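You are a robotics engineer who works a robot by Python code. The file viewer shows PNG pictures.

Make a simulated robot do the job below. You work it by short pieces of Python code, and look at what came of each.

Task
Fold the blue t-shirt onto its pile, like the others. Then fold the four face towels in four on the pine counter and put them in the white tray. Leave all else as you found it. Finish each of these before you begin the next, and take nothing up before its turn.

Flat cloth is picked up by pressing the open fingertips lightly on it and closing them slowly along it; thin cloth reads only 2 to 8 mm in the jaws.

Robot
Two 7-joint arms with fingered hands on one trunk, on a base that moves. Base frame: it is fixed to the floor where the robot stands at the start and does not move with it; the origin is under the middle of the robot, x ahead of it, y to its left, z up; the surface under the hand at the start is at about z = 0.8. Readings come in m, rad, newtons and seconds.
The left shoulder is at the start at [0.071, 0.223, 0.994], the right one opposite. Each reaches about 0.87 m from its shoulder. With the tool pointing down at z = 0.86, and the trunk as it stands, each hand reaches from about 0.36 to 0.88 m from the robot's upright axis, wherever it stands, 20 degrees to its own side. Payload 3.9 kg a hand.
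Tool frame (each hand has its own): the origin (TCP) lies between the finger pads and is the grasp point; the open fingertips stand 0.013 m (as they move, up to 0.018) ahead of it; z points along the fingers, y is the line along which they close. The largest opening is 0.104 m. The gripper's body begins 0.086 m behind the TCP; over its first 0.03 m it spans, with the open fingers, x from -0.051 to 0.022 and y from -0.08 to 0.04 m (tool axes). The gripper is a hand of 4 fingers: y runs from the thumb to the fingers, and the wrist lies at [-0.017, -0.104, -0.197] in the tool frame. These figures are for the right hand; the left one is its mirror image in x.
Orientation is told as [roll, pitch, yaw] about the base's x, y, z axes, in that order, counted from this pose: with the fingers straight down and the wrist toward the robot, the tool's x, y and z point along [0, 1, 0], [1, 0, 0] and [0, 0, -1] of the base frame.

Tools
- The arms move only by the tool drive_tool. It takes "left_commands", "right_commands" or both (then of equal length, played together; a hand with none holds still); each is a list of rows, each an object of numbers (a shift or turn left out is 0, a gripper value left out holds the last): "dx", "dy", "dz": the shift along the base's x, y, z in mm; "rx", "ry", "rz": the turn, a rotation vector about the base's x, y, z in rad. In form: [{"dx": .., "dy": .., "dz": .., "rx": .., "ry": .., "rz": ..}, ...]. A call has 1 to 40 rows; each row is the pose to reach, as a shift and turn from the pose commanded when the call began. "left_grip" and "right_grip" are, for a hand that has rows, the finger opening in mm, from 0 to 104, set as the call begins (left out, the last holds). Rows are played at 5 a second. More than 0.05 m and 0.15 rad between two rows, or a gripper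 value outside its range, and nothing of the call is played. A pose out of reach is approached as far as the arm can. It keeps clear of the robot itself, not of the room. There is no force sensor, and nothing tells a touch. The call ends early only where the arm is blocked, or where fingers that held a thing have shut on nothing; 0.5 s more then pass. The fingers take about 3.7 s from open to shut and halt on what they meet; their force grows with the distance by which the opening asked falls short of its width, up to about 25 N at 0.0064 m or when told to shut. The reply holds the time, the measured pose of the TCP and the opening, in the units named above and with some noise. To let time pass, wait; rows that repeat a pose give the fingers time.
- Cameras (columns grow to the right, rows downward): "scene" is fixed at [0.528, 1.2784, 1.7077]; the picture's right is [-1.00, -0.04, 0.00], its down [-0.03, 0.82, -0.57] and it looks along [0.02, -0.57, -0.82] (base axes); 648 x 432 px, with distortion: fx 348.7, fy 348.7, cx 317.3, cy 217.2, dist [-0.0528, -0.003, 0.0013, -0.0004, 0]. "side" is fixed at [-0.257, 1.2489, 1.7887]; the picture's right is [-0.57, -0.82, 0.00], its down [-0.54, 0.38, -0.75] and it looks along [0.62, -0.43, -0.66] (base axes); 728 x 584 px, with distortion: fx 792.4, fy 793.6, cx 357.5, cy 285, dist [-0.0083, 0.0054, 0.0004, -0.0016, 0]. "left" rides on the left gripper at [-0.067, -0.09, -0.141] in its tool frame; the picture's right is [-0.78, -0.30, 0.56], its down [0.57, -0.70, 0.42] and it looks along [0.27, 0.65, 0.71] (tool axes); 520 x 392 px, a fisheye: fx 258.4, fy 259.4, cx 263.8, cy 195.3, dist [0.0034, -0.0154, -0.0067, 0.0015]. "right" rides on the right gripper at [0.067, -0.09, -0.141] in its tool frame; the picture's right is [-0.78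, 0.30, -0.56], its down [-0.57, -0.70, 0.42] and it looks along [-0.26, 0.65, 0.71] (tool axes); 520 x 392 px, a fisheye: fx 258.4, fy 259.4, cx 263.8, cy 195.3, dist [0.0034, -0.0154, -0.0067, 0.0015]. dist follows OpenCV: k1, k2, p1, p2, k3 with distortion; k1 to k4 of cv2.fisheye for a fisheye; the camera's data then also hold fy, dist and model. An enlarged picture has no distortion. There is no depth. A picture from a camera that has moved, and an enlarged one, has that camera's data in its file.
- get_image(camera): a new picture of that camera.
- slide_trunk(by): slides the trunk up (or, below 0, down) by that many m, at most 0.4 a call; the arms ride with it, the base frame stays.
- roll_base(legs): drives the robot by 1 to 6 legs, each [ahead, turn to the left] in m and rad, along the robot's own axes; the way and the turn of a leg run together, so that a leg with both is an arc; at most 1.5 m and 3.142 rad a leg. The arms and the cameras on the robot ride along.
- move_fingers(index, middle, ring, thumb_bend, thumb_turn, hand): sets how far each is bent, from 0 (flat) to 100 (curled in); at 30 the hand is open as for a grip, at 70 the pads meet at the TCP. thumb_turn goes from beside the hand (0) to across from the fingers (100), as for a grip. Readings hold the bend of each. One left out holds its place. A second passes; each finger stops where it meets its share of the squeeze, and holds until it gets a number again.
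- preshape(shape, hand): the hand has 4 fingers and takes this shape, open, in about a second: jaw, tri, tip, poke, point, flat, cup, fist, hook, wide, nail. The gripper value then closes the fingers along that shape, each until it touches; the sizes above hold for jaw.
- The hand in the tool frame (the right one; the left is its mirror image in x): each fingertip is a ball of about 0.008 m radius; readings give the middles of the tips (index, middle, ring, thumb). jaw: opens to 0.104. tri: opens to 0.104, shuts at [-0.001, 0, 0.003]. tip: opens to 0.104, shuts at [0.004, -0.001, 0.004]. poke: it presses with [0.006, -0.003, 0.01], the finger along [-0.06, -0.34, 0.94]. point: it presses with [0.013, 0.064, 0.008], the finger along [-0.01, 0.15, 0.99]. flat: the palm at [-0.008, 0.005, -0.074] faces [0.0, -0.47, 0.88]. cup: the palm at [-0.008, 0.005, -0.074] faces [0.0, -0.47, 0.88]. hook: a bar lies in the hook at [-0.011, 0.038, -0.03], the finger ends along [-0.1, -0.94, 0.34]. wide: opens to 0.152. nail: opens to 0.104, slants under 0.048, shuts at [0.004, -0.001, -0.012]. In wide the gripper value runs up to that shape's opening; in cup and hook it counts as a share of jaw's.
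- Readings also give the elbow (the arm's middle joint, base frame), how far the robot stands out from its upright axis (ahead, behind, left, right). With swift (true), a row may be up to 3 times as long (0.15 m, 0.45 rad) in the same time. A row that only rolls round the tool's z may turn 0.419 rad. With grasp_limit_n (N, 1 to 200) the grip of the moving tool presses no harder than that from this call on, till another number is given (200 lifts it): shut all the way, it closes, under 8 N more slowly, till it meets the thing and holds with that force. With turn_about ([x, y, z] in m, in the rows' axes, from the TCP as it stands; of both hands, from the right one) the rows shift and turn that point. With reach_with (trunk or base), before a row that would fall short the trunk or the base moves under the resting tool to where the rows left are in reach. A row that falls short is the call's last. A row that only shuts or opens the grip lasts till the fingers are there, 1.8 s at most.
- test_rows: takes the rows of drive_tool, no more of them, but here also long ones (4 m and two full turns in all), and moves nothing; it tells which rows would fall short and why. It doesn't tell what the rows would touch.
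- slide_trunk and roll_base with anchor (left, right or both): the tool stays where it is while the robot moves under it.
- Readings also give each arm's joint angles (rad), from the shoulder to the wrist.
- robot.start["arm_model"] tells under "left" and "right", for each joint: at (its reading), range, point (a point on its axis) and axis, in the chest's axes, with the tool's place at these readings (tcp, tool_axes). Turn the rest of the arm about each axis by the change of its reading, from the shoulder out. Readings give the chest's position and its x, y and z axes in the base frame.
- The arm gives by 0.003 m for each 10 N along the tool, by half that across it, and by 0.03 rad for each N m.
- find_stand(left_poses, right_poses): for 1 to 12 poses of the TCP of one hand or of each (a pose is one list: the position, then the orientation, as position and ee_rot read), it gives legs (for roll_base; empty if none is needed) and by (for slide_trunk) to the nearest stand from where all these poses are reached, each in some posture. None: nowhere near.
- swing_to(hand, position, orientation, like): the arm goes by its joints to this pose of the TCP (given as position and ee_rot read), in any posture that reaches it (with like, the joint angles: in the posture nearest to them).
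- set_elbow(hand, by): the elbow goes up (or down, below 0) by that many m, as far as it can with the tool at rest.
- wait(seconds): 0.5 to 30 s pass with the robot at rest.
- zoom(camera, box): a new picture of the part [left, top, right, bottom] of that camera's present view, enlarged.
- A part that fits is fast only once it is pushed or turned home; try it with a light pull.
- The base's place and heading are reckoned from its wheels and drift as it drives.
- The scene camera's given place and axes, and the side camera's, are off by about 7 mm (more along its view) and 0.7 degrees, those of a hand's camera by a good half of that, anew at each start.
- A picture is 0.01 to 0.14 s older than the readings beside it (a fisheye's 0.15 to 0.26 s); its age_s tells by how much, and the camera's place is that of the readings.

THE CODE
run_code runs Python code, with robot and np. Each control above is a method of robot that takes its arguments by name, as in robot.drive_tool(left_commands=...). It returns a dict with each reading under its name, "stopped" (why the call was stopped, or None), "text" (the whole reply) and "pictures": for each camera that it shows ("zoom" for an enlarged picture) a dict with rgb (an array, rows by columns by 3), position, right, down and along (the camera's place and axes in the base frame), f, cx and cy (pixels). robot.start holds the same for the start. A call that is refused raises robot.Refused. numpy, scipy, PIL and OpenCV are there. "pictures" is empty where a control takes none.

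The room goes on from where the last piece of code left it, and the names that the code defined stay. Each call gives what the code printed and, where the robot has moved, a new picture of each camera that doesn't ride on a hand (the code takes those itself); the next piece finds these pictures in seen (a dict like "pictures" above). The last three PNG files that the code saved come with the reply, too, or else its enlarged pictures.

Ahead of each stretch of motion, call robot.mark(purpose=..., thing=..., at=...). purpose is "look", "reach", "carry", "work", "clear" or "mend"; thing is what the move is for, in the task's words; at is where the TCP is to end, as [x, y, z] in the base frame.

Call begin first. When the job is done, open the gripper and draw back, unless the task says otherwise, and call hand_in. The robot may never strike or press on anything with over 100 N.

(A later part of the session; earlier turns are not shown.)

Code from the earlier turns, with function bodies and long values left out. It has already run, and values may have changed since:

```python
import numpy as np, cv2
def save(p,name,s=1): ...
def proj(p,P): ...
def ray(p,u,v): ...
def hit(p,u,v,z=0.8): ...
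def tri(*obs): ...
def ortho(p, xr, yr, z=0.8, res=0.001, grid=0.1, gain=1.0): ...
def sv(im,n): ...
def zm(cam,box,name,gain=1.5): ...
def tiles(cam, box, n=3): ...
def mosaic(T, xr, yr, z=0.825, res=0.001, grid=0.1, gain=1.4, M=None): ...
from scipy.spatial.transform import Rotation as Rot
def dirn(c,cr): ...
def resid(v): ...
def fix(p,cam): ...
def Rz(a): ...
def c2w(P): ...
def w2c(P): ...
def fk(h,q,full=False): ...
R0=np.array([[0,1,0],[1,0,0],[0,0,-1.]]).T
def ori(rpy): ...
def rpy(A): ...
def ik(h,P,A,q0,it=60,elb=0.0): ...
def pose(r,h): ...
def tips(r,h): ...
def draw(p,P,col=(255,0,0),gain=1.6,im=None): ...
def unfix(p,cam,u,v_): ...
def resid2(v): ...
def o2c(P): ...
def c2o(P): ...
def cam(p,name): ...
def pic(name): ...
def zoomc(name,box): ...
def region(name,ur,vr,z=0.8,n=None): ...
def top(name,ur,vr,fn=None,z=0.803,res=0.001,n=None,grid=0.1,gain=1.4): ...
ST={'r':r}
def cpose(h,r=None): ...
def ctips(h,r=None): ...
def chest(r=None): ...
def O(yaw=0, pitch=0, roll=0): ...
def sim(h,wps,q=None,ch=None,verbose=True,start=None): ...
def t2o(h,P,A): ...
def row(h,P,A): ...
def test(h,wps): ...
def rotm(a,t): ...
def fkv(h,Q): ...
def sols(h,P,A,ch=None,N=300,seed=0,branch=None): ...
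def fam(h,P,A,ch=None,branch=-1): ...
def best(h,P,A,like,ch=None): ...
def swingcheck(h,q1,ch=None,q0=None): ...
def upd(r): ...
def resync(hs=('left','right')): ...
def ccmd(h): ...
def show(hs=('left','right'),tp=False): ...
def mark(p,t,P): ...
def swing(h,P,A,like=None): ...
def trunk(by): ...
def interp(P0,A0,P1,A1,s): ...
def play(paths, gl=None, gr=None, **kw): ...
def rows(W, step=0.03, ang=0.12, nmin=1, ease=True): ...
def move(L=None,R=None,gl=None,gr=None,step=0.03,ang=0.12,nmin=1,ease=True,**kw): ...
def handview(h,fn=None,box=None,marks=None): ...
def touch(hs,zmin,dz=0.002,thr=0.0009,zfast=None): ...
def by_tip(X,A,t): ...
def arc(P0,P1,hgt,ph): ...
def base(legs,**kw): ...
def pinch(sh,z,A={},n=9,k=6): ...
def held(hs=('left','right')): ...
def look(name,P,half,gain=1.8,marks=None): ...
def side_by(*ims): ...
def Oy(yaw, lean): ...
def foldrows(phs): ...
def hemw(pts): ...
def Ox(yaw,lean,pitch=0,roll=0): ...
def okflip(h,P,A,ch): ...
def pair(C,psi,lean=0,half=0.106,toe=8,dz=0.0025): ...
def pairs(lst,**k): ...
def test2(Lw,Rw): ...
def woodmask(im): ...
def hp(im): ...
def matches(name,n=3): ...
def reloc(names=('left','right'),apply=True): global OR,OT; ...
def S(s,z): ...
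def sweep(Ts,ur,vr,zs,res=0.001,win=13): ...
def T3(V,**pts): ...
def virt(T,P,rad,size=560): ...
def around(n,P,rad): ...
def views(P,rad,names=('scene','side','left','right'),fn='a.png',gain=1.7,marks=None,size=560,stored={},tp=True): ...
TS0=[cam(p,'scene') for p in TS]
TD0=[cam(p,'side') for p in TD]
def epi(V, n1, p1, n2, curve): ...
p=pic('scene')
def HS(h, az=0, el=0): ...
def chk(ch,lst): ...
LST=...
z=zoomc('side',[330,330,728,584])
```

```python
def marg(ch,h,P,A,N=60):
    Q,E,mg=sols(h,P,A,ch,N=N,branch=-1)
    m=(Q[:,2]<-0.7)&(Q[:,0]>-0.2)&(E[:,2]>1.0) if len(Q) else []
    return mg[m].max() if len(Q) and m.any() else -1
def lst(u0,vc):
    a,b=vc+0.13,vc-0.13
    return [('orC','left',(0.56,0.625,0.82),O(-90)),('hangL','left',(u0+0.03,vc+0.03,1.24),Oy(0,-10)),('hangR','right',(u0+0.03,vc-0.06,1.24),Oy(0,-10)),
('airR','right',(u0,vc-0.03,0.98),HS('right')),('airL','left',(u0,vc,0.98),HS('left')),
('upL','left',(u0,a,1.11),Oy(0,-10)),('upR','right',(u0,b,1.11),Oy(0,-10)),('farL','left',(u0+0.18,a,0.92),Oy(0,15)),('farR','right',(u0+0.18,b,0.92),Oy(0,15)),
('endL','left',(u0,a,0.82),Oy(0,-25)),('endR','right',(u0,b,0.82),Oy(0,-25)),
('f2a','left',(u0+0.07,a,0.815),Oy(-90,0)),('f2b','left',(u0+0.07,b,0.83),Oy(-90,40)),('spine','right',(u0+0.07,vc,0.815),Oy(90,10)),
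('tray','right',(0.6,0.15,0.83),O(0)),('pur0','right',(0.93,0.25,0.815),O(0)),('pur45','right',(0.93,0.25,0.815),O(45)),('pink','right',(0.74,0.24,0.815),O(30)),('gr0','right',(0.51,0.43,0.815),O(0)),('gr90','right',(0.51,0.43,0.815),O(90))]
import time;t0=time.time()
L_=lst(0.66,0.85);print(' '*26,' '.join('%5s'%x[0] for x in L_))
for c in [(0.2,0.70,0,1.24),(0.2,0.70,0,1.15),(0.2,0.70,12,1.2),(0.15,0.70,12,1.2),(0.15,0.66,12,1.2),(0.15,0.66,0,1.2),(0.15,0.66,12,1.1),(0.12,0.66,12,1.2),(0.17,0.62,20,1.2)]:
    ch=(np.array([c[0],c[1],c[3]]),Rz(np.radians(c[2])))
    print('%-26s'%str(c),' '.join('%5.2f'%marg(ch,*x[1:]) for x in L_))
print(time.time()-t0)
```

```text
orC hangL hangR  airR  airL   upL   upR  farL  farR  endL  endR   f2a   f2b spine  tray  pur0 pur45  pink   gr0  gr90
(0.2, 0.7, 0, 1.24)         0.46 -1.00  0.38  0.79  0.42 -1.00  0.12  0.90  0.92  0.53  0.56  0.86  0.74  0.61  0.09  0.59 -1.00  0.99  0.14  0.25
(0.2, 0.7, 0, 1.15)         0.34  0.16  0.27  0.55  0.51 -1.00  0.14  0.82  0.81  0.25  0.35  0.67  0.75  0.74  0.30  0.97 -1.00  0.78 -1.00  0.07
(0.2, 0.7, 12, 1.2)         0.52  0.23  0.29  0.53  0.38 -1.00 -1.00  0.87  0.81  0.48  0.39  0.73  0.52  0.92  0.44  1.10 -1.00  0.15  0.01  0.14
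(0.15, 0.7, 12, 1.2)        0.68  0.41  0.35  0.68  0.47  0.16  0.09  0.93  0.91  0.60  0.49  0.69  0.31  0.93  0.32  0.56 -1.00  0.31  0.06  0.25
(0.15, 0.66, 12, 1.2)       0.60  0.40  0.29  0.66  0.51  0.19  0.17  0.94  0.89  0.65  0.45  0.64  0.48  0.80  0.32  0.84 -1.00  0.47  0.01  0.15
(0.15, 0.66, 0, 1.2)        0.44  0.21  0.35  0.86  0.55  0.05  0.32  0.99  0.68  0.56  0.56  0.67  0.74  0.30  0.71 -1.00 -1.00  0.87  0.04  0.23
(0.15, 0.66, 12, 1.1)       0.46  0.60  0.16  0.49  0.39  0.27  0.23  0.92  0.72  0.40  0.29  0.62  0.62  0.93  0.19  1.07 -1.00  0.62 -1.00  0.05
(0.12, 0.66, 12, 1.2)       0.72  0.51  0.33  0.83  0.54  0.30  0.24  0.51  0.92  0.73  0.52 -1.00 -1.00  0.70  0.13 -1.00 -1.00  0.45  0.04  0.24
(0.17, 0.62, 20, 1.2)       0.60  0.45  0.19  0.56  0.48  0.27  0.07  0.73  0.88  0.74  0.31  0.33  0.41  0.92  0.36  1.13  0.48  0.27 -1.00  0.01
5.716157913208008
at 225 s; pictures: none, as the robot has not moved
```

```python
def W(a,b,z,C=None,psi=None):
    C=WC if C is None else C;psi=np.radians(WP if psi is None else psi)
    return np.array([C[0]+a*np.cos(psi)-b*np.sin(psi),C[1]+a*np.sin(psi)+b*np.cos(psi),z])
def OH(h,yaw,lean=0,roll=0):
    # roll>0: fingertips point inward (index side up), 90 = handshake; lean about the horizontal edge axis
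    s=1 if h=='right' else -1
    return Rz(np.radians(yaw))@Rot.from_rotvec([0,np.radians(lean),0]).as_matrix()@Rot.from_rotvec([s*np.radians(roll),0,0]).as_matrix()@R0
print(np.allclose(OH('left',10,20),Oy(10,20)),np.allclose(OH('left',0,0,90),HS('left')))
def lst():
    p=WP
    return [('orC','left',(0.56,0.625,0.82),O(-90)),('hangL','left',W(0,0.03,1.24),OH('left',p,0,30)),('hangR','right',W(0,-0.03,1.24),OH('right',p,0,30)),
('airR','right',W(0,-0.03,0.98),OH('right',p,0,90)),('airL','left',W(0,0.03,0.98),OH('left',p,0,90)),
('upL','left',W(0,.13,1.1),OH('left',p,0,0)),('upR','right',W(0,-.13,1.1),OH('right',p,0,0)),('upL30','left',W(0,.13,1.1),OH('left',p,0,30)),('upR30','right',W(0,-.13,1.1),OH('right',p,0,30)),('farL','left',W(.18,.13,.92),Oy(p,15)),('farR','right',W(.18,-.13,.92),Oy(p,15)),
('endL','left',W(0,.13,.82),Oy(p,-25)),('endR','right',W(0,-.13,.82),Oy(p,-25)),
('f2a','left',W(.07,.13,.815),Oy(p-90,0)),('f2b','left',W(.07,-.13,.83),Oy(p-90,40)),('spine','right',W(.07,0,.815),Oy(p+90,10)),
('tray','right',(0.6,0.15,0.83),O(0)),('tray9','right',(0.566,0.18,0.83),O(90)),('pur0','right',(0.93,0.25,0.815),O(0)),('pur45','right',(0.93,0.25,0.815),O(45)),('pink','right',(0.74,0.24,0.815),O(30)),('gr0','right',(0.51,0.43,0.815),O(0)),('gr90','right',(0.51,0.43,0.815),O(90))]
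WC=(0.63,0.83);WP=12
L_=lst();print(' '*26,' '.join('%5s'%x[0] for x in L_))
for c in [(0.15,0.70,12,1.2),(0.15,0.66,12,1.2),(0.15,0.66,12,1.12),(0.15,0.66,5,1.2),(0.12,0.66,12,1.2),(0.18,0.68,8,1.2),(0.15,0.66,12,1.3)]:
    ch=(np.array([c[0],c[1],c[3]]),Rz(np.radians(c[2])))
    print('%-26s'%str(c),' '.join('%5.2f'%marg(ch,*x[1:],N=120) for x in L_))
```

```text
True True
                             orC hangL hangR  airR  airL   upL   upR upL30 upR30  farL  farR  endL  endR   f2a   f2b spine  tray tray9  pur0 pur45  pink   gr0  gr90
(0.15, 0.7, 12, 1.2)        0.70  0.17  0.22  0.69  0.68  0.04  0.11  0.01  0.01  0.96  0.92  0.44  0.46  0.98  0.28  0.97  0.32  0.08  0.57 -1.00  0.65  0.06  0.25
(0.15, 0.66, 12, 1.2)       0.62  0.19  0.30  0.73  0.72  0.06  0.18  0.07  0.06  1.00  0.95  0.46  0.53  0.92  0.47  0.84  0.32  0.10  0.84 -1.00  0.82  0.01  0.16
(0.15, 0.66, 12, 1.12)      0.52  0.37  0.46  0.56  0.55  0.14  0.25  0.15  0.11  0.94  0.88  0.21  0.28  0.88  0.59  0.94  0.24  0.34  1.05 -1.00  0.66 -1.00  0.05
(0.15, 0.66, 5, 1.2)        0.52  0.11  0.41  0.83  0.66 -1.00  0.29  0.00  0.18  0.92  0.84  0.40  0.61  0.85  0.72  0.61 -1.00  0.31  0.54 -1.00  0.93  0.02  0.23
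(0.12, 0.66, 12, 1.2)       0.75  0.28  0.39  0.82  0.78  0.18  0.28  0.17  0.16  0.99  0.97  0.52  0.59  0.92 -1.00  0.77  0.13  0.16 -1.00 -1.00  0.90  0.04  0.25
(0.18, 0.68, 8, 1.2)        0.50  0.03  0.23  0.67  0.58 -1.00  0.12 -1.00  0.00  0.82  0.95  0.35  0.47  0.81  0.66  0.84  0.33  0.15  0.94 -1.00  0.84  0.00  0.14
(0.15, 0.66, 12, 1.3)       0.85  0.05  0.21  0.91  0.74  0.08  0.23  0.13  0.11  1.05  0.94  0.81  0.90  0.99 -1.00  0.63  0.58  0.14 -1.00 -1.00  0.97  0.32  0.43
at 225 s; pictures: none, as the robot has not moved
```

```python
r=ST['r'];x,y,hd=r['robot x, y, heading'];c=o2c([x,y,0]);h0=np.arctan2(chest()[1][1,0],chest()[1][0,0])
tgt=np.array([0.15,0.66]);d=tgt-c[:2];b=np.arctan2(d[1],d[0]);print(c,np.degrees(h0),np.degrees(b),np.linalg.norm(d))
mark('reach','orange face towel',(0.56,0.625,0.82))
base([[0,b-h0],[np.linalg.norm(d),0],[0,np.radians(12)-b]])
show();reloc();print(chest());show()
```

```text
[0.2597 0.3395 0.    ] 11.844874490290488 108.90126778235764 0.33876482800318025
base [0.0532, 0.6905, 0.427] chest [0.1651 0.6624 1.2393] 12.937439196934548 []
left t 235.4 [0.6053 0.8746 0.9672] err mm [0. 0. 0.] rot [0. 0. 0.] gap 0.0397 [55.0, 55.0, 54.0, 55.0, 100.0] q [0.834, 1.222, -1.213, 2.419, 0.511, -1.255, 1.388]
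right t 235.4 [0.6515 0.6679 0.972 ] err mm [0. 0. 0.] rot [0. 0. 0.] gap 0.0412 [55.0, 54.0, 54.0, 54.0, 100.0] q [1.808, 1.213, -1.913, 2.18, -2.173, 0.888, -1.646]
left 155 [-0.008 -0.001]
right 174 [-0.009 -0.007]
shift [-0.0076 -0.0043] turn -0.0055 at [0.7277 0.8466]
(array([0.1565, 0.6613, 1.2393]), array([[ 0.9758, -0.2185,  0.0003],
       [ 0.2185,  0.9758, -0.0002],
       [-0.0002,  0.0002,  1.    ]]))
left t 235.4 [0.5978 0.871  0.9672] err mm [0. 0. 0.] rot [0. 0. 0.] gap 0.0397 [55.0, 55.0, 54.0, 55.0, 100.0] q [0.834, 1.222, -1.213, 2.419, 0.511, -1.255, 1.388]
right t 235.4 [0.6429 0.6641 0.972 ] err mm [0. 0. 0.] rot [0. 0. 0.] gap 0.0412 [55.0, 54.0, 54.0, 54.0, 100.0] q [1.808, 1.213, -1.913, 2.18, -2.173, 0.888, -1.646]
at 235 s; pictures: scene, side, 936_zoom.png, 937_zoom.png, 938_zoom.png
```

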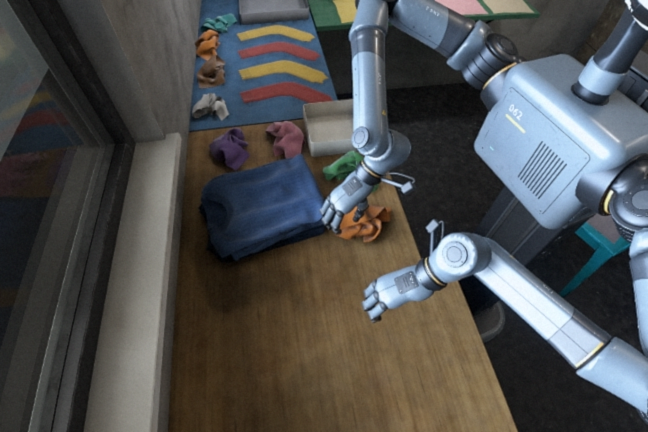

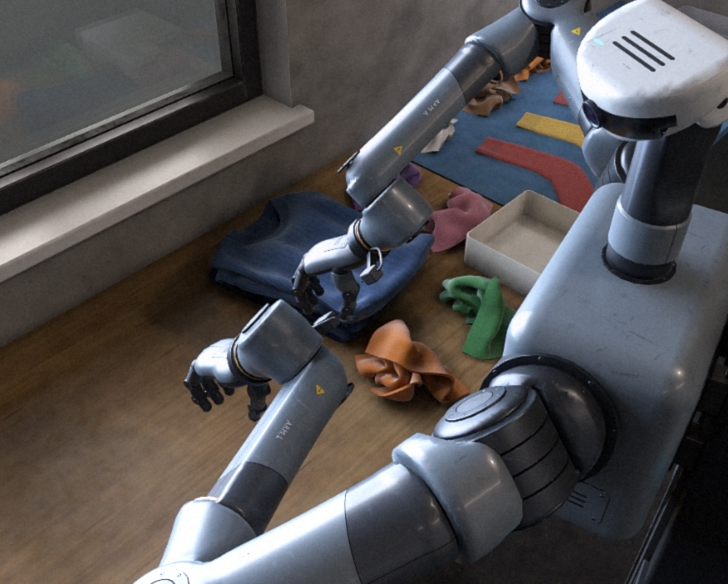

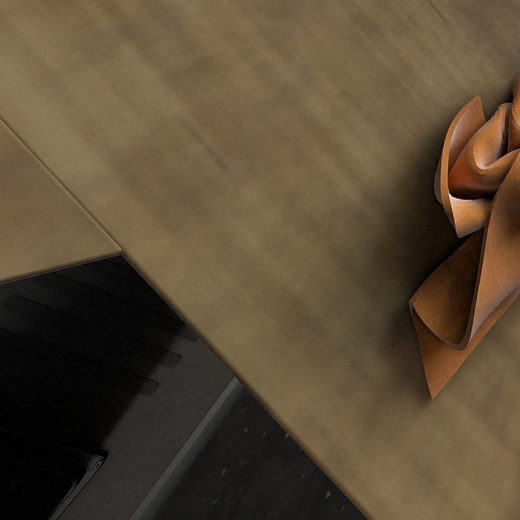

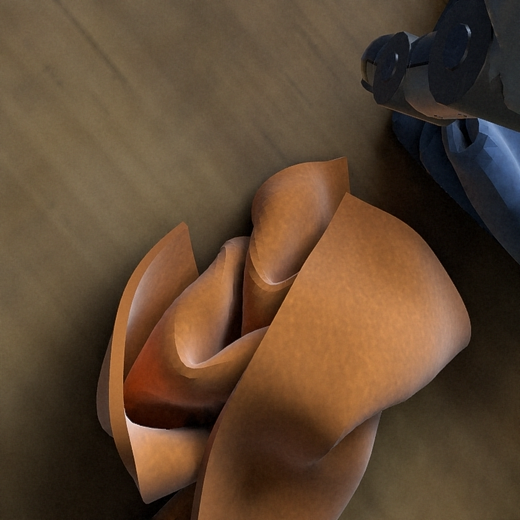

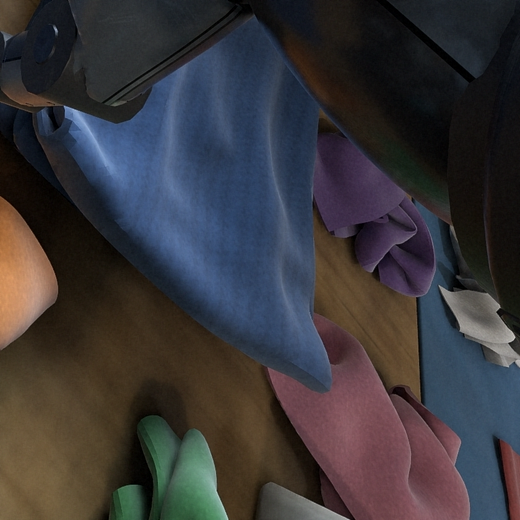

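```python
mk=[(0.575,0.632,0.817),(0.563,0.632,0.815),(0.550,0.632,0.821),(0.537,0.627,0.832),(0.527,0.615,0.838),(0.518,0.597,0.842),(0.6345,0.5815,0.822),(0.654,0.587,0.803),(0.458,0.5185,0.805)]
V=views((0.555,0.605,0.82),0.075,fn='a.png',marks=mk,size=640)
V2=views((0.555,0.56,0.82),0.13,names=('left','right'),fn='b.png',size=700)
```

```text
at 235 s; pictures: a.png, b.png
```

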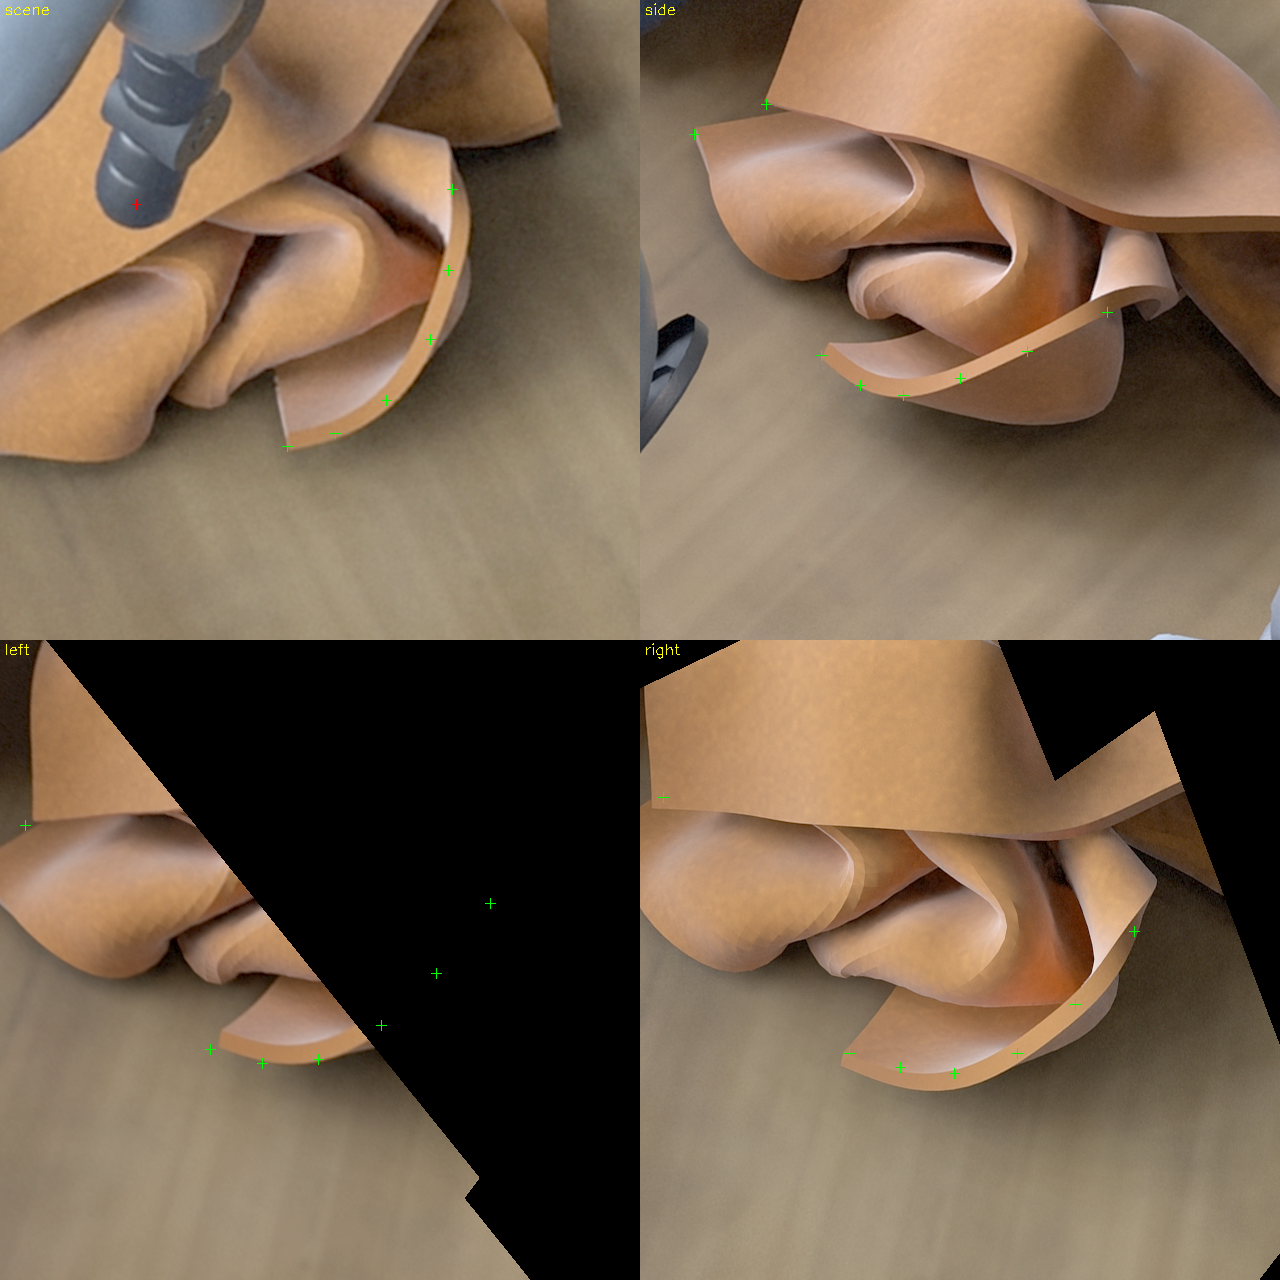

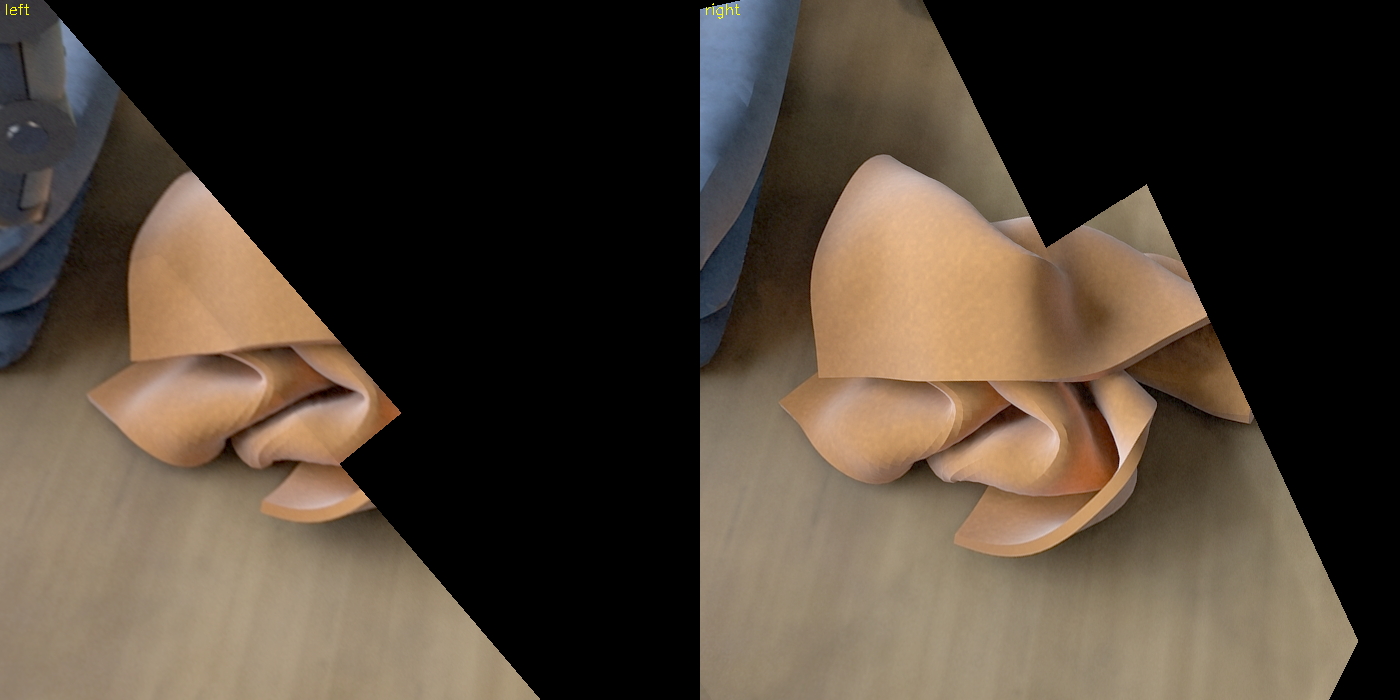

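```python
def H3(V,n,u,v,z):
    return hit(V[n],u-V[n]['off'][0],v-V[n]['off'][1],z)
for n in V:print(n,V[n]['position'])
T3(V,scene=(288,440),side=(826,349),left=(221,1040),right=(845,1058))
T3(V,side=(768,103),left=(34,821),right=(653,808))
for z in (0.81,0.82,0.83):
    print(z)
    for n,pts in {'scene':[(205,405),(275,368),(350,335),(430,305)],'right':[(845,975),(900,990),(960,1004),(1030,1007),(1090,998)],'side':[(870,318),(920,330),(970,350)],'left':[(220,983),(270,978),(320,981)]}.items():
        print('  ',n,[tuple(np.round(H3(V,n,*p,z)[:2],3)) for p in pts])
rimS=[(288,440),(330,433),(370,412),(400,380),(425,335),(448,280),(459,225),(455,175)]
rimR=[(845,1058),(880,1073),(930,1082),(980,1073),(1020,1055),(1060,1022),(1095,985),(1120,945),(1140,905)]
rimD=[(826,349),(860,375),(900,387),(950,380),(1000,359),(1050,333),(1100,303),(1135,292)]
for p in rimR[1:-1]:epi(V,'right',p,'side',rimD)
```

```text
scene [0.7831 1.1275 1.7025]
side [0.0081 1.2783 1.7934]
left [0.5158 0.7972 1.1123]
right [0.5335 0.6973 1.1078]
[0.5741 0.6322 0.8201] res mm [0.9 0.7 2.  2.1]
[0.6303 0.5872 0.8307] res mm [1.3 1.5 2.7]
0.81
   scene [(np.float64(0.587), np.float64(0.61)), (np.float64(0.568), np.float64(0.607)), (np.float64(0.548), np.float64(0.606)), (np.float64(0.527), np.float64(0.606))]
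   right [(np.float64(0.582), np.float64(0.612)), (np.float64(0.568), np.float64(0.612)), (np.float64(0.553), np.float64(0.613)), (np.float64(0.537), np.float64(0.61)), (np.float64(0.523), np.float64(0.604))]
   side [(np.float64(0.578), np.float64(0.611)), (np.float64(0.566), np.float64(0.607)), (np.float64(0.553), np.float64(0.604))]
   left [(np.float64(0.579), np.float64(0.61)), (np.float64(0.567), np.float64(0.606)), (np.float64(0.555), np.float64(0.604))]
0.82
   scene [(np.float64(0.589), np.float64(0.616)), (np.float64(0.57), np.float64(0.613)), (np.float64(0.55), np.float64(0.612)), (np.float64(0.53), np.float64(0.611))]
   right [(np.float64(0.58), np.float64(0.615)), (np.float64(0.567), np.float64(0.615)), (np.float64(0.553), np.float64(0.615)), (np.float64(0.537), np.float64(0.612)), (np.float64(0.524), np.float64(0.607))]
   side [(np.float64(0.572), np.float64(0.618)), (np.float64(0.56), np.float64(0.613)), (np.float64(0.547), np.float64(0.611))]
   left [(np.float64(0.576), np.float64(0.616)), (np.float64(0.565), np.float64(0.612)), (np.float64(0.554), np.float64(0.611))]
0.83
   scene [(np.float64(0.591), np.float64(0.622)), (np.float64(0.572), np.float64(0.619)), (np.float64(0.553), np.float64(0.617)), (np.float64(0.533), np.float64(0.617))]
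   right [(np.float64(0.579), np.float64(0.618)), (np.float64(0.566), np.float64(0.618)), (np.float64(0.552), np.float64(0.618)), (np.float64(0.537), np.float64(0.615)), (np.float64(0.524), np.float64(0.61))]
   side [(np.float64(0.566), np.float64(0.625)), (np.float64(0.555), np.float64(0.62)), (np.float64(0.542), np.float64(0.618))]
   left [(np.float64(0.574), np.float64(0.622)), (np.float64(0.564), np.float64(0.619)), (np.float64(0.553), np.float64(0.617))]
(880, 1073) [0.5657 0.6372 0.8278] res 0.0 [836. 357.]
(930, 1082) [0.5545 0.6366 0.8273] res 0.0 [875. 380.]
(980, 1073) [0.5441 0.6327 0.8297] res 0.0 [921. 384.]
(1020, 1055) [0.5363 0.6278 0.8339] res 0.1 [960. 376.]
(1060, 1022) [0.5294 0.6198 0.8387] res 0.0 [1006.  356.]
(1095, 985) [0.5239 0.6113 0.8428] res 0.1 [1048.  334.]
(1120, 945) [0.5205 0.6019 0.8446] res 0.1 [1085.  312.]
at 235 s; pictures: none, as the robot has not moved
```

```python
ch=chest()
for roll in (90,60,30,0):
    print('roll',roll)
    fam('right',W(0.05,-0.03-0.1*(1-roll/90),0.98+0.12*(1-roll/90)),OH('right',12,0,roll),ch)
```

```text
roll 90
right [0.6851 0.8111 0.98  ] 99
     [ 1.52  0.73 -2.34  1.53 -1.33 -1.05 -1.57] [0.58 0.42 1.25] margin 0.23
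     [ 1.09  0.93 -1.71  1.54 -1.77 -0.66 -1.58] [0.54 0.34 1.18] margin 0.86
     [ 1.01  0.94 -1.6   1.54 -1.85 -0.61 -1.56] [0.54 0.33 1.17] margin 0.96
     [ 0.74  0.92 -1.21  1.58 -2.23 -0.4  -1.38] [0.5  0.32 1.12] margin 0.63
     [ 0.35  0.75 -0.75  1.89  2.07 -0.06  0.28] [0.43 0.31 1.04] margin 0.62
     [ 0.01  0.16 -0.31  1.89  1.32 -0.62  0.49] [0.31 0.43 0.95] margin 0.56
roll 60
right [0.6921 0.7784 1.02  ] 105
     [ 1.7   1.12 -2.17  1.85 -1.29 -0.35 -2.01] [0.54 0.34 1.33] margin 0.39
     [ 1.29  1.22 -1.72  1.87 -1.14 -0.16 -2.39] [0.52 0.29 1.26] margin 0.61
     [ 1.25  1.22 -1.69  1.88 -1.1  -0.15 -2.45] [0.52 0.29 1.25] margin 0.55
     [ 0.74  1.15 -1.21  2.06  0.08 -0.27  2.35] [0.49 0.27 1.16] margin 0.45
     [ 0.13  0.27 -0.35  2.12  0.66 -1.    0.95] [0.36 0.41 0.96] margin 0.39
     [ 0.1   0.05 -0.26  2.11  0.61 -1.14  0.78] [0.33 0.47 0.95] margin 0.40
roll 30
right [0.699  0.7458 1.06  ] 83
     [ 1.99  1.23 -2.23  2.23  0.51 -0.44  2.35] [0.51 0.33 1.39] margin 0.28
     [ 1.67  1.3  -1.86  2.26  0.67 -0.6   2.06] [0.51 0.3  1.34] margin 0.25
     [ 1.5   1.31 -1.67  2.27  0.72 -0.67  1.96] [0.52 0.29 1.31] margin 0.24
     [ 0.74  1.02 -0.82  2.25  0.74 -1.1   1.51] [0.5  0.29 1.15] margin 0.26
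     [ 0.4   0.28 -0.38  2.18  0.41 -1.56  0.95] [0.43 0.43 0.99] margin 0.34
     [ 0.36  0.04 -0.3   2.15  0.25 -1.64  0.75] [0.4  0.49 0.98] margin 0.36
roll 0
right [0.7059 0.7132 1.1   ] 82
     [ 2.62  0.78 -2.57  2.23  1.29 -0.5   1.91] [0.44 0.46 1.52] margin 0.00
     [ 2.21  1.09 -2.12  2.24  1.19 -0.92  1.73] [0.5  0.37 1.44] margin 0.27
     [ 1.41  1.12 -1.27  2.23  1.   -1.4   1.49] [0.55 0.33 1.29] margin 0.28
     [ 1.04  0.9  -0.89  2.19  0.81 -1.67  1.31] [0.55 0.35 1.19] margin 0.32
     [ 0.95  0.81 -0.79  2.18  0.72 -1.75  1.24] [0.54 0.36 1.15] margin 0.26
     [ 0.59 -0.28 -0.24  1.96 -0.38 -1.94  0.26] [0.41 0.6  1.02] margin 0.07
at 235 s; pictures: none, as the robot has not moved
```

```python
Pw=np.array([0.70,0.52,1.08]);Aw=OH('right',12,0,40)
fam('right',Pw,Aw)
qw=best('right',Pw,Aw,np.array([0.9,1.3,-1.3,2.1,0.5,-0.5,2.0]));print(qw);swingcheck('right',qw)
AC=O(-80);print(AC)
test('left',[((0.58,0.74,0.93),O(-40)),((0.547,0.642,0.875),AC),((0.547,0.63,0.8165),AC),((0.56,0.68,1.0),O(-60)),(W(0.05,0.05,1.24),O(12))])
```

```text
right [0.7  0.52 1.08] 103
     [ 2.15  2.05 -2.37  2.33  1.82 -0.41  0.68] [0.34 0.19 1.32] margin 0.18
     [ 1.84  2.03 -2.05  2.34  1.88 -0.37  0.65] [0.34 0.19 1.33] margin 0.17
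     [ 1.12  2.01 -1.3   2.34  2.03 -0.33  0.6 ] [0.34 0.2  1.35] margin 0.17
     [ 0.67  2.03 -0.84  2.32  2.15 -0.3   0.54] [0.35 0.2  1.36] margin 0.20
     [ 0.39  2.05 -0.56  2.29  2.26 -0.29  0.47] [0.35 0.21 1.37] margin 0.22
     [ 0.07  2.13 -0.23  2.24  2.54 -0.26  0.26] [0.35 0.22 1.39] margin 0.28
     [-0.43  1.65  0.34  2.27  1.74 -0.55  0.78] [0.33 0.18 1.27] margin 0.24
     [-0.85  1.82  0.71  2.24  1.91 -0.4   0.69] [0.34 0.19 1.32] margin 0.28
     [ 1.73 -0.37  1.86  2.05 -0.66 -1.99 -0.88] [0.49 0.68 1.25] margin 0.01
     [ 2.06 -0.16  2.23  2.   -0.96 -1.77 -1.11] [0.5  0.66 1.34] margin 0.24
     [ 2.19 -0.02  2.38  1.97 -1.1  -1.62 -1.21] [0.5  0.63 1.39] margin 0.18
[ 0.8933  1.9898 -1.3341  2.1054 -0.3524  0.3383  2.804 ]
   tcp [0.64 0.66 0.97] z [-0. -0. -1.] wrist [0.55 0.61 1.17] elb [0.52 0.33 1.36]
   tcp [0.62 0.68 0.98] z [-0.2  0.5 -0.9] wrist [0.56 0.59 1.17] elb [0.51 0.3  1.34]
   tcp [0.63 0.68 0.99] z [-0.   0.8 -0.6] wrist [0.57 0.57 1.18] elb [0.5  0.27 1.33]
   tcp [0.65 0.66 1.01] z [ 0.4  0.8 -0.4] wrist [0.58 0.55 1.19] elb [0.47 0.25 1.32]
   tcp [0.66 0.63 1.01] z [ 0.7  0.5 -0.5] wrist [0.59 0.52 1.19] elb [0.45 0.23 1.31]
   tcp [0.66 0.59 1.01] z [ 0.6  0.2 -0.7] wrist [0.61 0.48 1.2 ] elb [0.42 0.22 1.31]
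   tcp [0.66 0.57 1.02] z [ 0.3  0.1 -0.9] wrist [0.62 0.44 1.2 ] elb [0.4  0.2  1.32]
   tcp [0.67 0.55 1.05] z [-0.   0.3 -1. ] wrist [0.62 0.4  1.21] elb [0.37 0.2  1.33]
   tcp [0.7  0.52 1.08] z [-0.1  0.6 -0.8] wrist [0.63 0.36 1.22] elb [0.35 0.2  1.34]
[[ 0.9848  0.1736  0.    ]
 [ 0.1736 -0.9848  0.    ]
 [ 0.      0.     -1.    ]]
left every row is in reach
left fingertips at the last pose, as now bent (base frame): [[0.539, 1.026, 1.236], [0.531, 1.044, 1.236], [0.523, 1.063, 1.239], [0.484, 1.011, 1.237]]
at 235 s; pictures: scene, side
```

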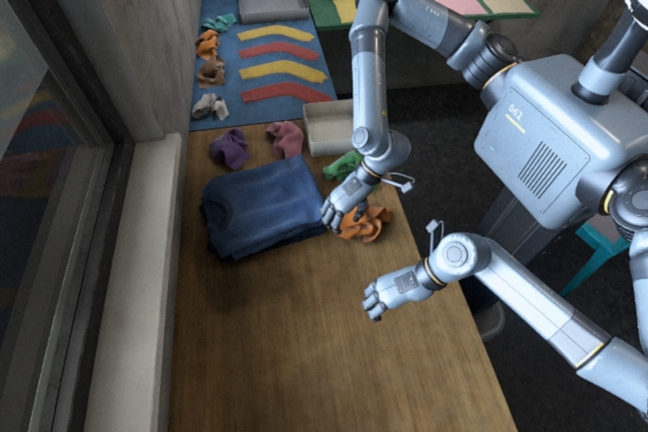

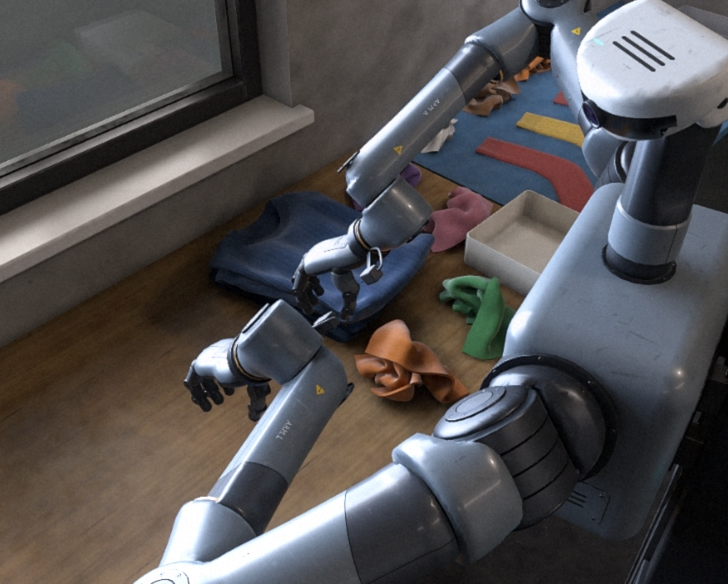

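```python
Pw=np.array([0.70,0.60,1.07]);Aw=OH('right',12,0,35)
Q,E,mg=sols('right',Pw,Aw,branch=-1);m=Q[:,5]<-0.1;Q=Q[m];E=E[m]
fam('right',Pw,Aw)
i=np.argmin(np.abs(Q-[1.0,1.45,-1.25,2.2,1.0,-0.6,1.6]).sum(1));qw=Q[i];print(qw,E[i]);swingcheck('right',qw)
```

```text
right [0.7  0.6  1.07] 112
     [ 2.19  1.74 -2.57  2.37  0.87 -0.23  1.67] [0.4  0.22 1.36] margin 0.00
     [ 1.78  1.8  -2.1   2.4   1.   -0.31  1.53] [0.4  0.21 1.34] margin 0.12
     [ 1.02  1.8  -1.25  2.41  1.12 -0.4   1.43] [0.4  0.2  1.32] margin 0.11
     [ 0.64  1.76 -0.82  2.39  1.17 -0.47  1.37] [0.39 0.2  1.3 ] margin 0.12
     [ 0.25  1.57 -0.37  2.37  1.19 -0.65  1.26] [0.39 0.19 1.24] margin 0.14
     [ 0.22  0.24  0.1   2.32  0.69 -1.7   0.62] [0.38 0.41 0.97] margin 0.19
     [-0.65  2.24  0.25  2.15  0.09  0.05  2.6 ] [0.4  0.25 1.39] margin 0.33
     [-0.9   2.11  0.64  2.28  1.11 -0.22  1.57] [0.39 0.23 1.36] margin 0.23
     [ 2.32 -0.31  2.5   2.05 -0.98 -1.47 -1.08] [0.44 0.7  1.37] margin 0.07
[ 1.0061  1.7993 -1.2373  2.4074  1.1187 -0.4041  1.4274] [0.3959 0.2033 1.3159]
   tcp [0.64 0.66 0.97] z [-0. -0. -1.] wrist [0.55 0.61 1.17] elb [0.52 0.33 1.36]
   tcp [0.56 0.71 0.99] z [-0.4  0.5 -0.8] wrist [0.54 0.61 1.19] elb [0.52 0.3  1.34]
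   tcp [0.54 0.76 1.05] z [-0.3  0.9 -0.4] wrist [0.54 0.6  1.21] elb [0.5  0.28 1.33]
   tcp [0.57 0.78 1.12] z [ 0.1  1.  -0.1] wrist [0.55 0.59 1.23] elb [0.49 0.27 1.32]
   tcp [0.62 0.77 1.15] z [ 0.6  0.8 -0.1] wrist [0.57 0.57 1.25] elb [0.47 0.25 1.31]
   tcp [0.67 0.73 1.16] z [ 0.7  0.5 -0.4] wrist [0.59 0.55 1.25] elb [0.46 0.23 1.31]
   tcp [0.7  0.69 1.14] z [ 0.6  0.4 -0.7] wrist [0.61 0.52 1.25] elb [0.44 0.22 1.31]
   tcp [0.71 0.64 1.11] z [ 0.2  0.4 -0.9] wrist [0.62 0.49 1.24] elb [0.42 0.21 1.31]
   tcp [0.7  0.6  1.07] z [-0.1  0.6 -0.8] wrist [0.62 0.45 1.22] elb [0.4  0.2  1.32]
at 235 s; pictures: none, as the robot has not moved
```

```python
def hpts(h,P,A):
    s=1 if h=='right' else -1
    t=np.array([[0,0.03,0],[0,-0.03,0],[-0.03*s,0.03,0],[0,0.04,-0.06],[0,-0.05,-0.06],[0,0,-0.1],[0.067*s,-0.09,-0.141],[-0.017*s,-0.06,-0.14],[-0.017*s,-0.104,-0.197]])
    return np.array(P)+t@A.T
def swingclear(h,q1):
    o='left' if h=='right' else 'right';cp,cA=chest();q0=np.array(ST['r'][h+'_joint angles'])
    s=np.linspace(0,1,25)[:,None];p,a,pts,axs=fkv(h,q0+(q1-q0)*s);Ho=hpts(o,*cpose(o))
    D=[np.linalg.norm(hpts(h,cp+cA@p[i],cA@a[i])[:,None]-Ho[None],axis=2).min() for i in range(25)]
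    return min(D),D[0],min(hpts(h,cp+cA@p[i],cA@a[i])[:,2].min() for i in range(25))
for Pw,roll in [((0.70,0.60,1.07),35),((0.74,0.55,1.07),35),((0.76,0.50,1.07),35),((0.78,0.55,1.05),30),((0.80,0.50,1.05),30),((0.76,0.45,1.05),25)]:
    Aw=OH('right',12,0,roll);Q,E,mg=sols('right',Pw,Aw,branch=-1);m=Q[:,5]<-0.1;Q=Q[m];E=E[m]
    i=np.argmin(np.abs(Q-[1.0,1.45,-1.35,2.2,1.0,-0.6,1.6]).sum(1));print(Pw,np.round(Q[i],2),np.round(E[i],2),np.round(swingclear('right',Q[i]),3))
```

```text
(0.7, 0.6, 1.07) [ 1.04  1.8  -1.28  2.41  1.11 -0.4   1.43] [0.4  0.2  1.32] [0.027 0.107 0.961]
(0.74, 0.55, 1.07) [ 1.08  1.82 -1.27  2.26  1.57 -0.39  0.98] [0.39 0.2  1.32] [0.04  0.107 0.963]
(0.76, 0.5, 1.07) [ 1.13  1.85 -1.29  2.12  1.96 -0.43  0.58] [0.38 0.2  1.33] [0.047 0.107 0.964]
(0.78, 0.55, 1.05) [ 1.04  1.67 -1.22  2.11  1.45 -0.48  1.  ] [0.43 0.21 1.3 ] [0.043 0.107 0.963]
(0.8, 0.5, 1.05) [ 1.12  1.71 -1.3   1.99  1.77 -0.48  0.67] [0.42 0.21 1.31] [0.053 0.107 0.964]
(0.76, 0.45, 1.05) [ 0.97  1.9  -1.19  2.12  1.8  -0.47  0.58] [0.37 0.2  1.33] [0.053 0.107 0.963]
at 235 s; pictures: none, as the robot has not moved
```

```python
Lw=[((0.575,0.78,0.94),O(-35)),((0.545,0.640,0.872),AC)]
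Rw=[((0.69,0.56,1.02),OH('right',15,0,8)),((0.73,0.49,1.05),OH('right',10,0,15))]
if test2(Lw,Rw):
    mark('reach','orange face towel',(0.547,0.63,0.8165))
    move(Lw,Rw,gl=22,step=0.035,ang=0.14)
show(tp=True)
V=views((0.55,0.625,0.835),0.07,fn='a.png',size=640,marks=[(0.5741,0.6322,0.8201),(0.5441,0.6327,0.8297)])
```

```text
every row is in reach
left t 238.3 [0.5449 0.6405 0.8724] err mm [-0.1  0.5  0.4] rot [ 0.002 -0.002  0.003] gap 0.0232 [61.0, 62.0, 61.0, 61.0, 100.0] q [1.159, 0.686, -1.587, 2.063, 1.058, -0.661, 0.099]
    tips [[-0.0076, 0.0192, 0.0037], [0.0107, 0.0182, 0.0025], [0.0309, 0.0185, 0.0005], [-0.0006, -0.0191, 0.0028]] z [0.8686 0.8699 0.8719 0.8696]
right t 238.3 [0.7296 0.4904 1.05  ] err mm [-0.4  0.4  0. ] rot [-0.004  0.001  0.003] gap 0.0412 [55.0, 54.0, 54.0, 54.0, 100.0] q [1.775, 1.873, -2.007, 1.976, -1.435, 0.562, -2.637]
    tips [[0.0088, 0.0281, 0.0043], [-0.0108, 0.0278, 0.0042], [-0.0317, 0.0283, 0.0009], [-0.0006, -0.029, 0.0033]] z [1.048  1.0431 1.041  1.0467]
at 238 s; pictures: scene, side, a.png
```

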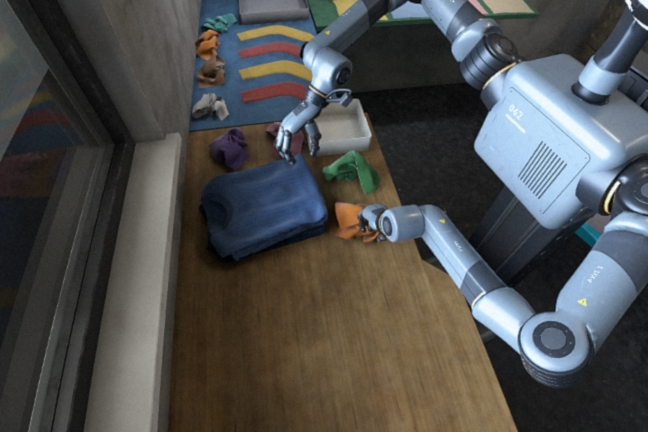

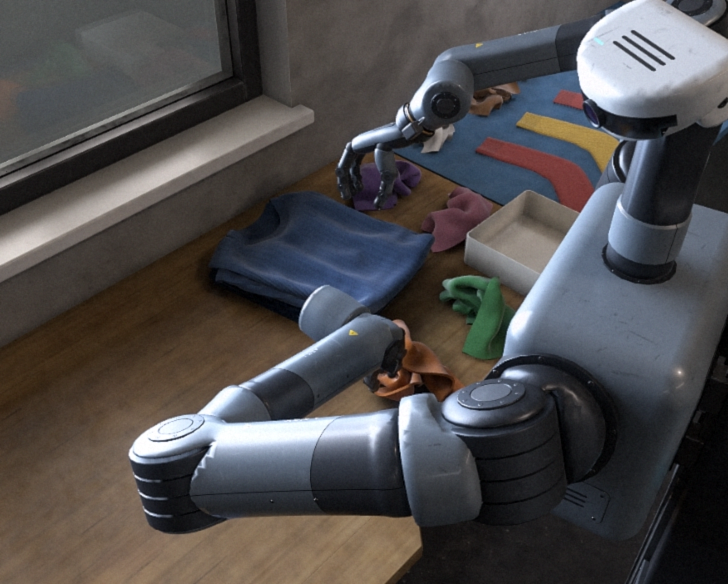

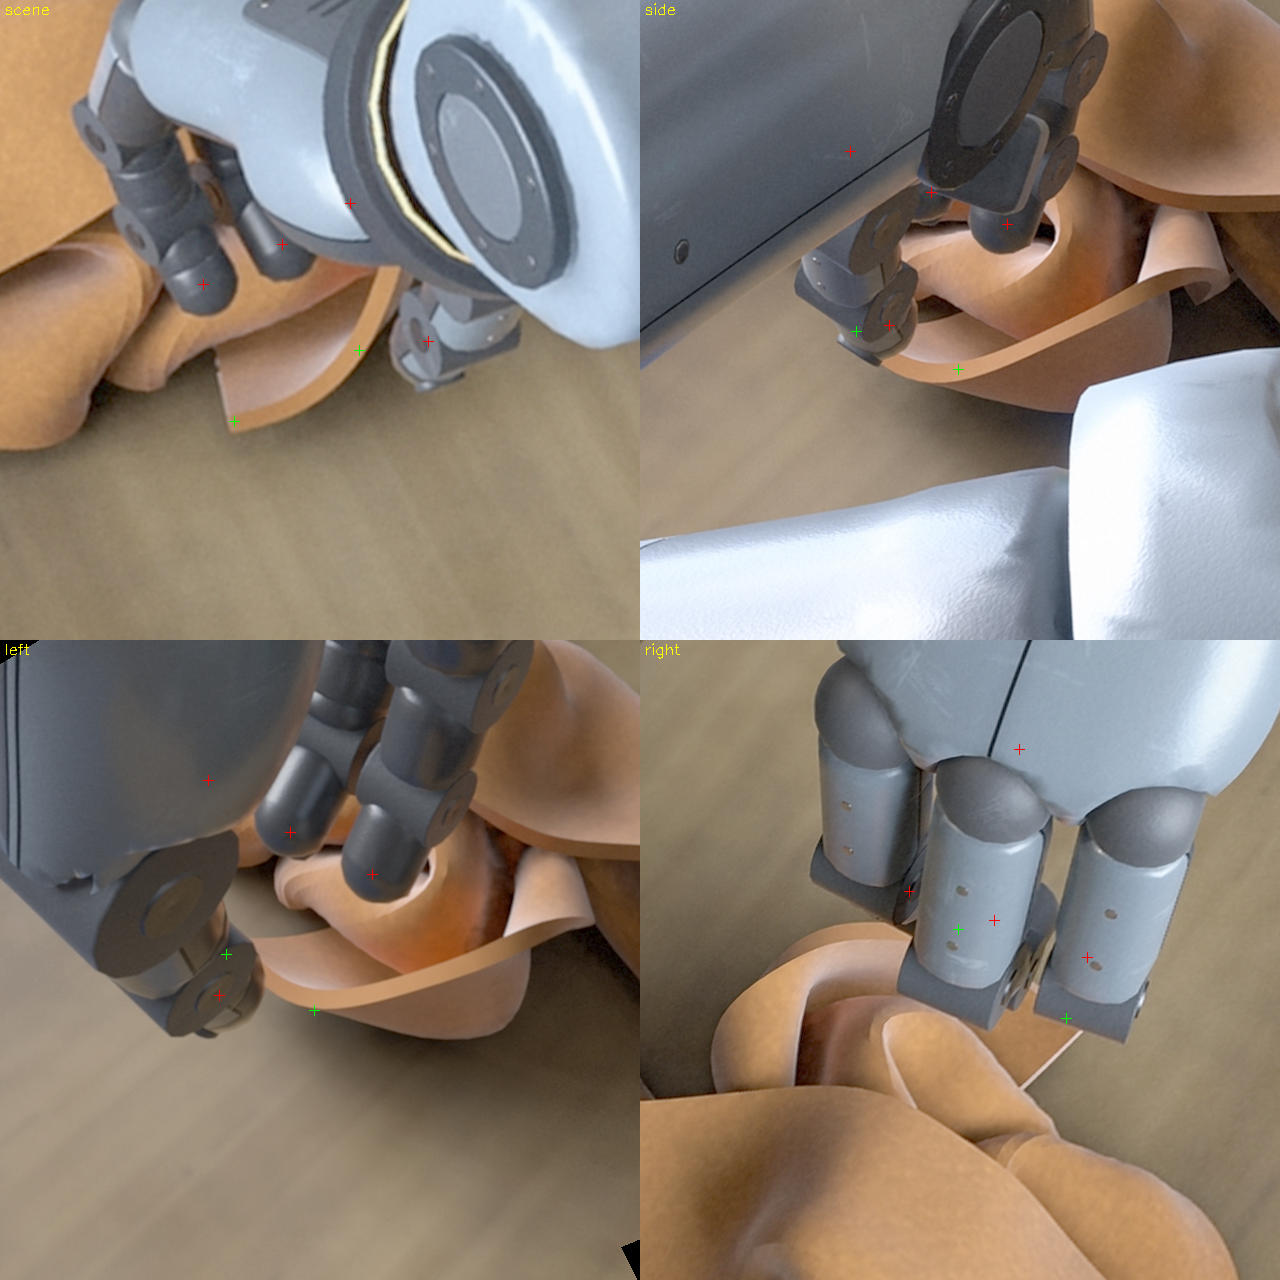

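```python
move(L=[((0.545,0.639,0.838),AC),((0.546,0.631,0.817),AC)],step=0.012)
show(['left'],True)
V=views((0.55,0.625,0.82),0.06,fn='a.png',size=640)
```

```text
left t 239.7 [0.546  0.6316 0.817 ] err mm [0.  0.6 0. ] rot [ 0.002  0.    -0.003] gap 0.0232 [61.0, 62.0, 61.0, 61.0, 100.0] q [1.077, 0.59, -1.639, 1.92, 0.99, -0.602, 0.061]
    tips [[-0.0076, 0.0192, 0.0037], [0.0107, 0.0182, 0.0025], [0.0309, 0.0185, 0.0005], [-0.0006, -0.0191, 0.0028]] z [0.8133 0.8145 0.8165 0.8142]
at 240 s; pictures: scene, side, a.png
```

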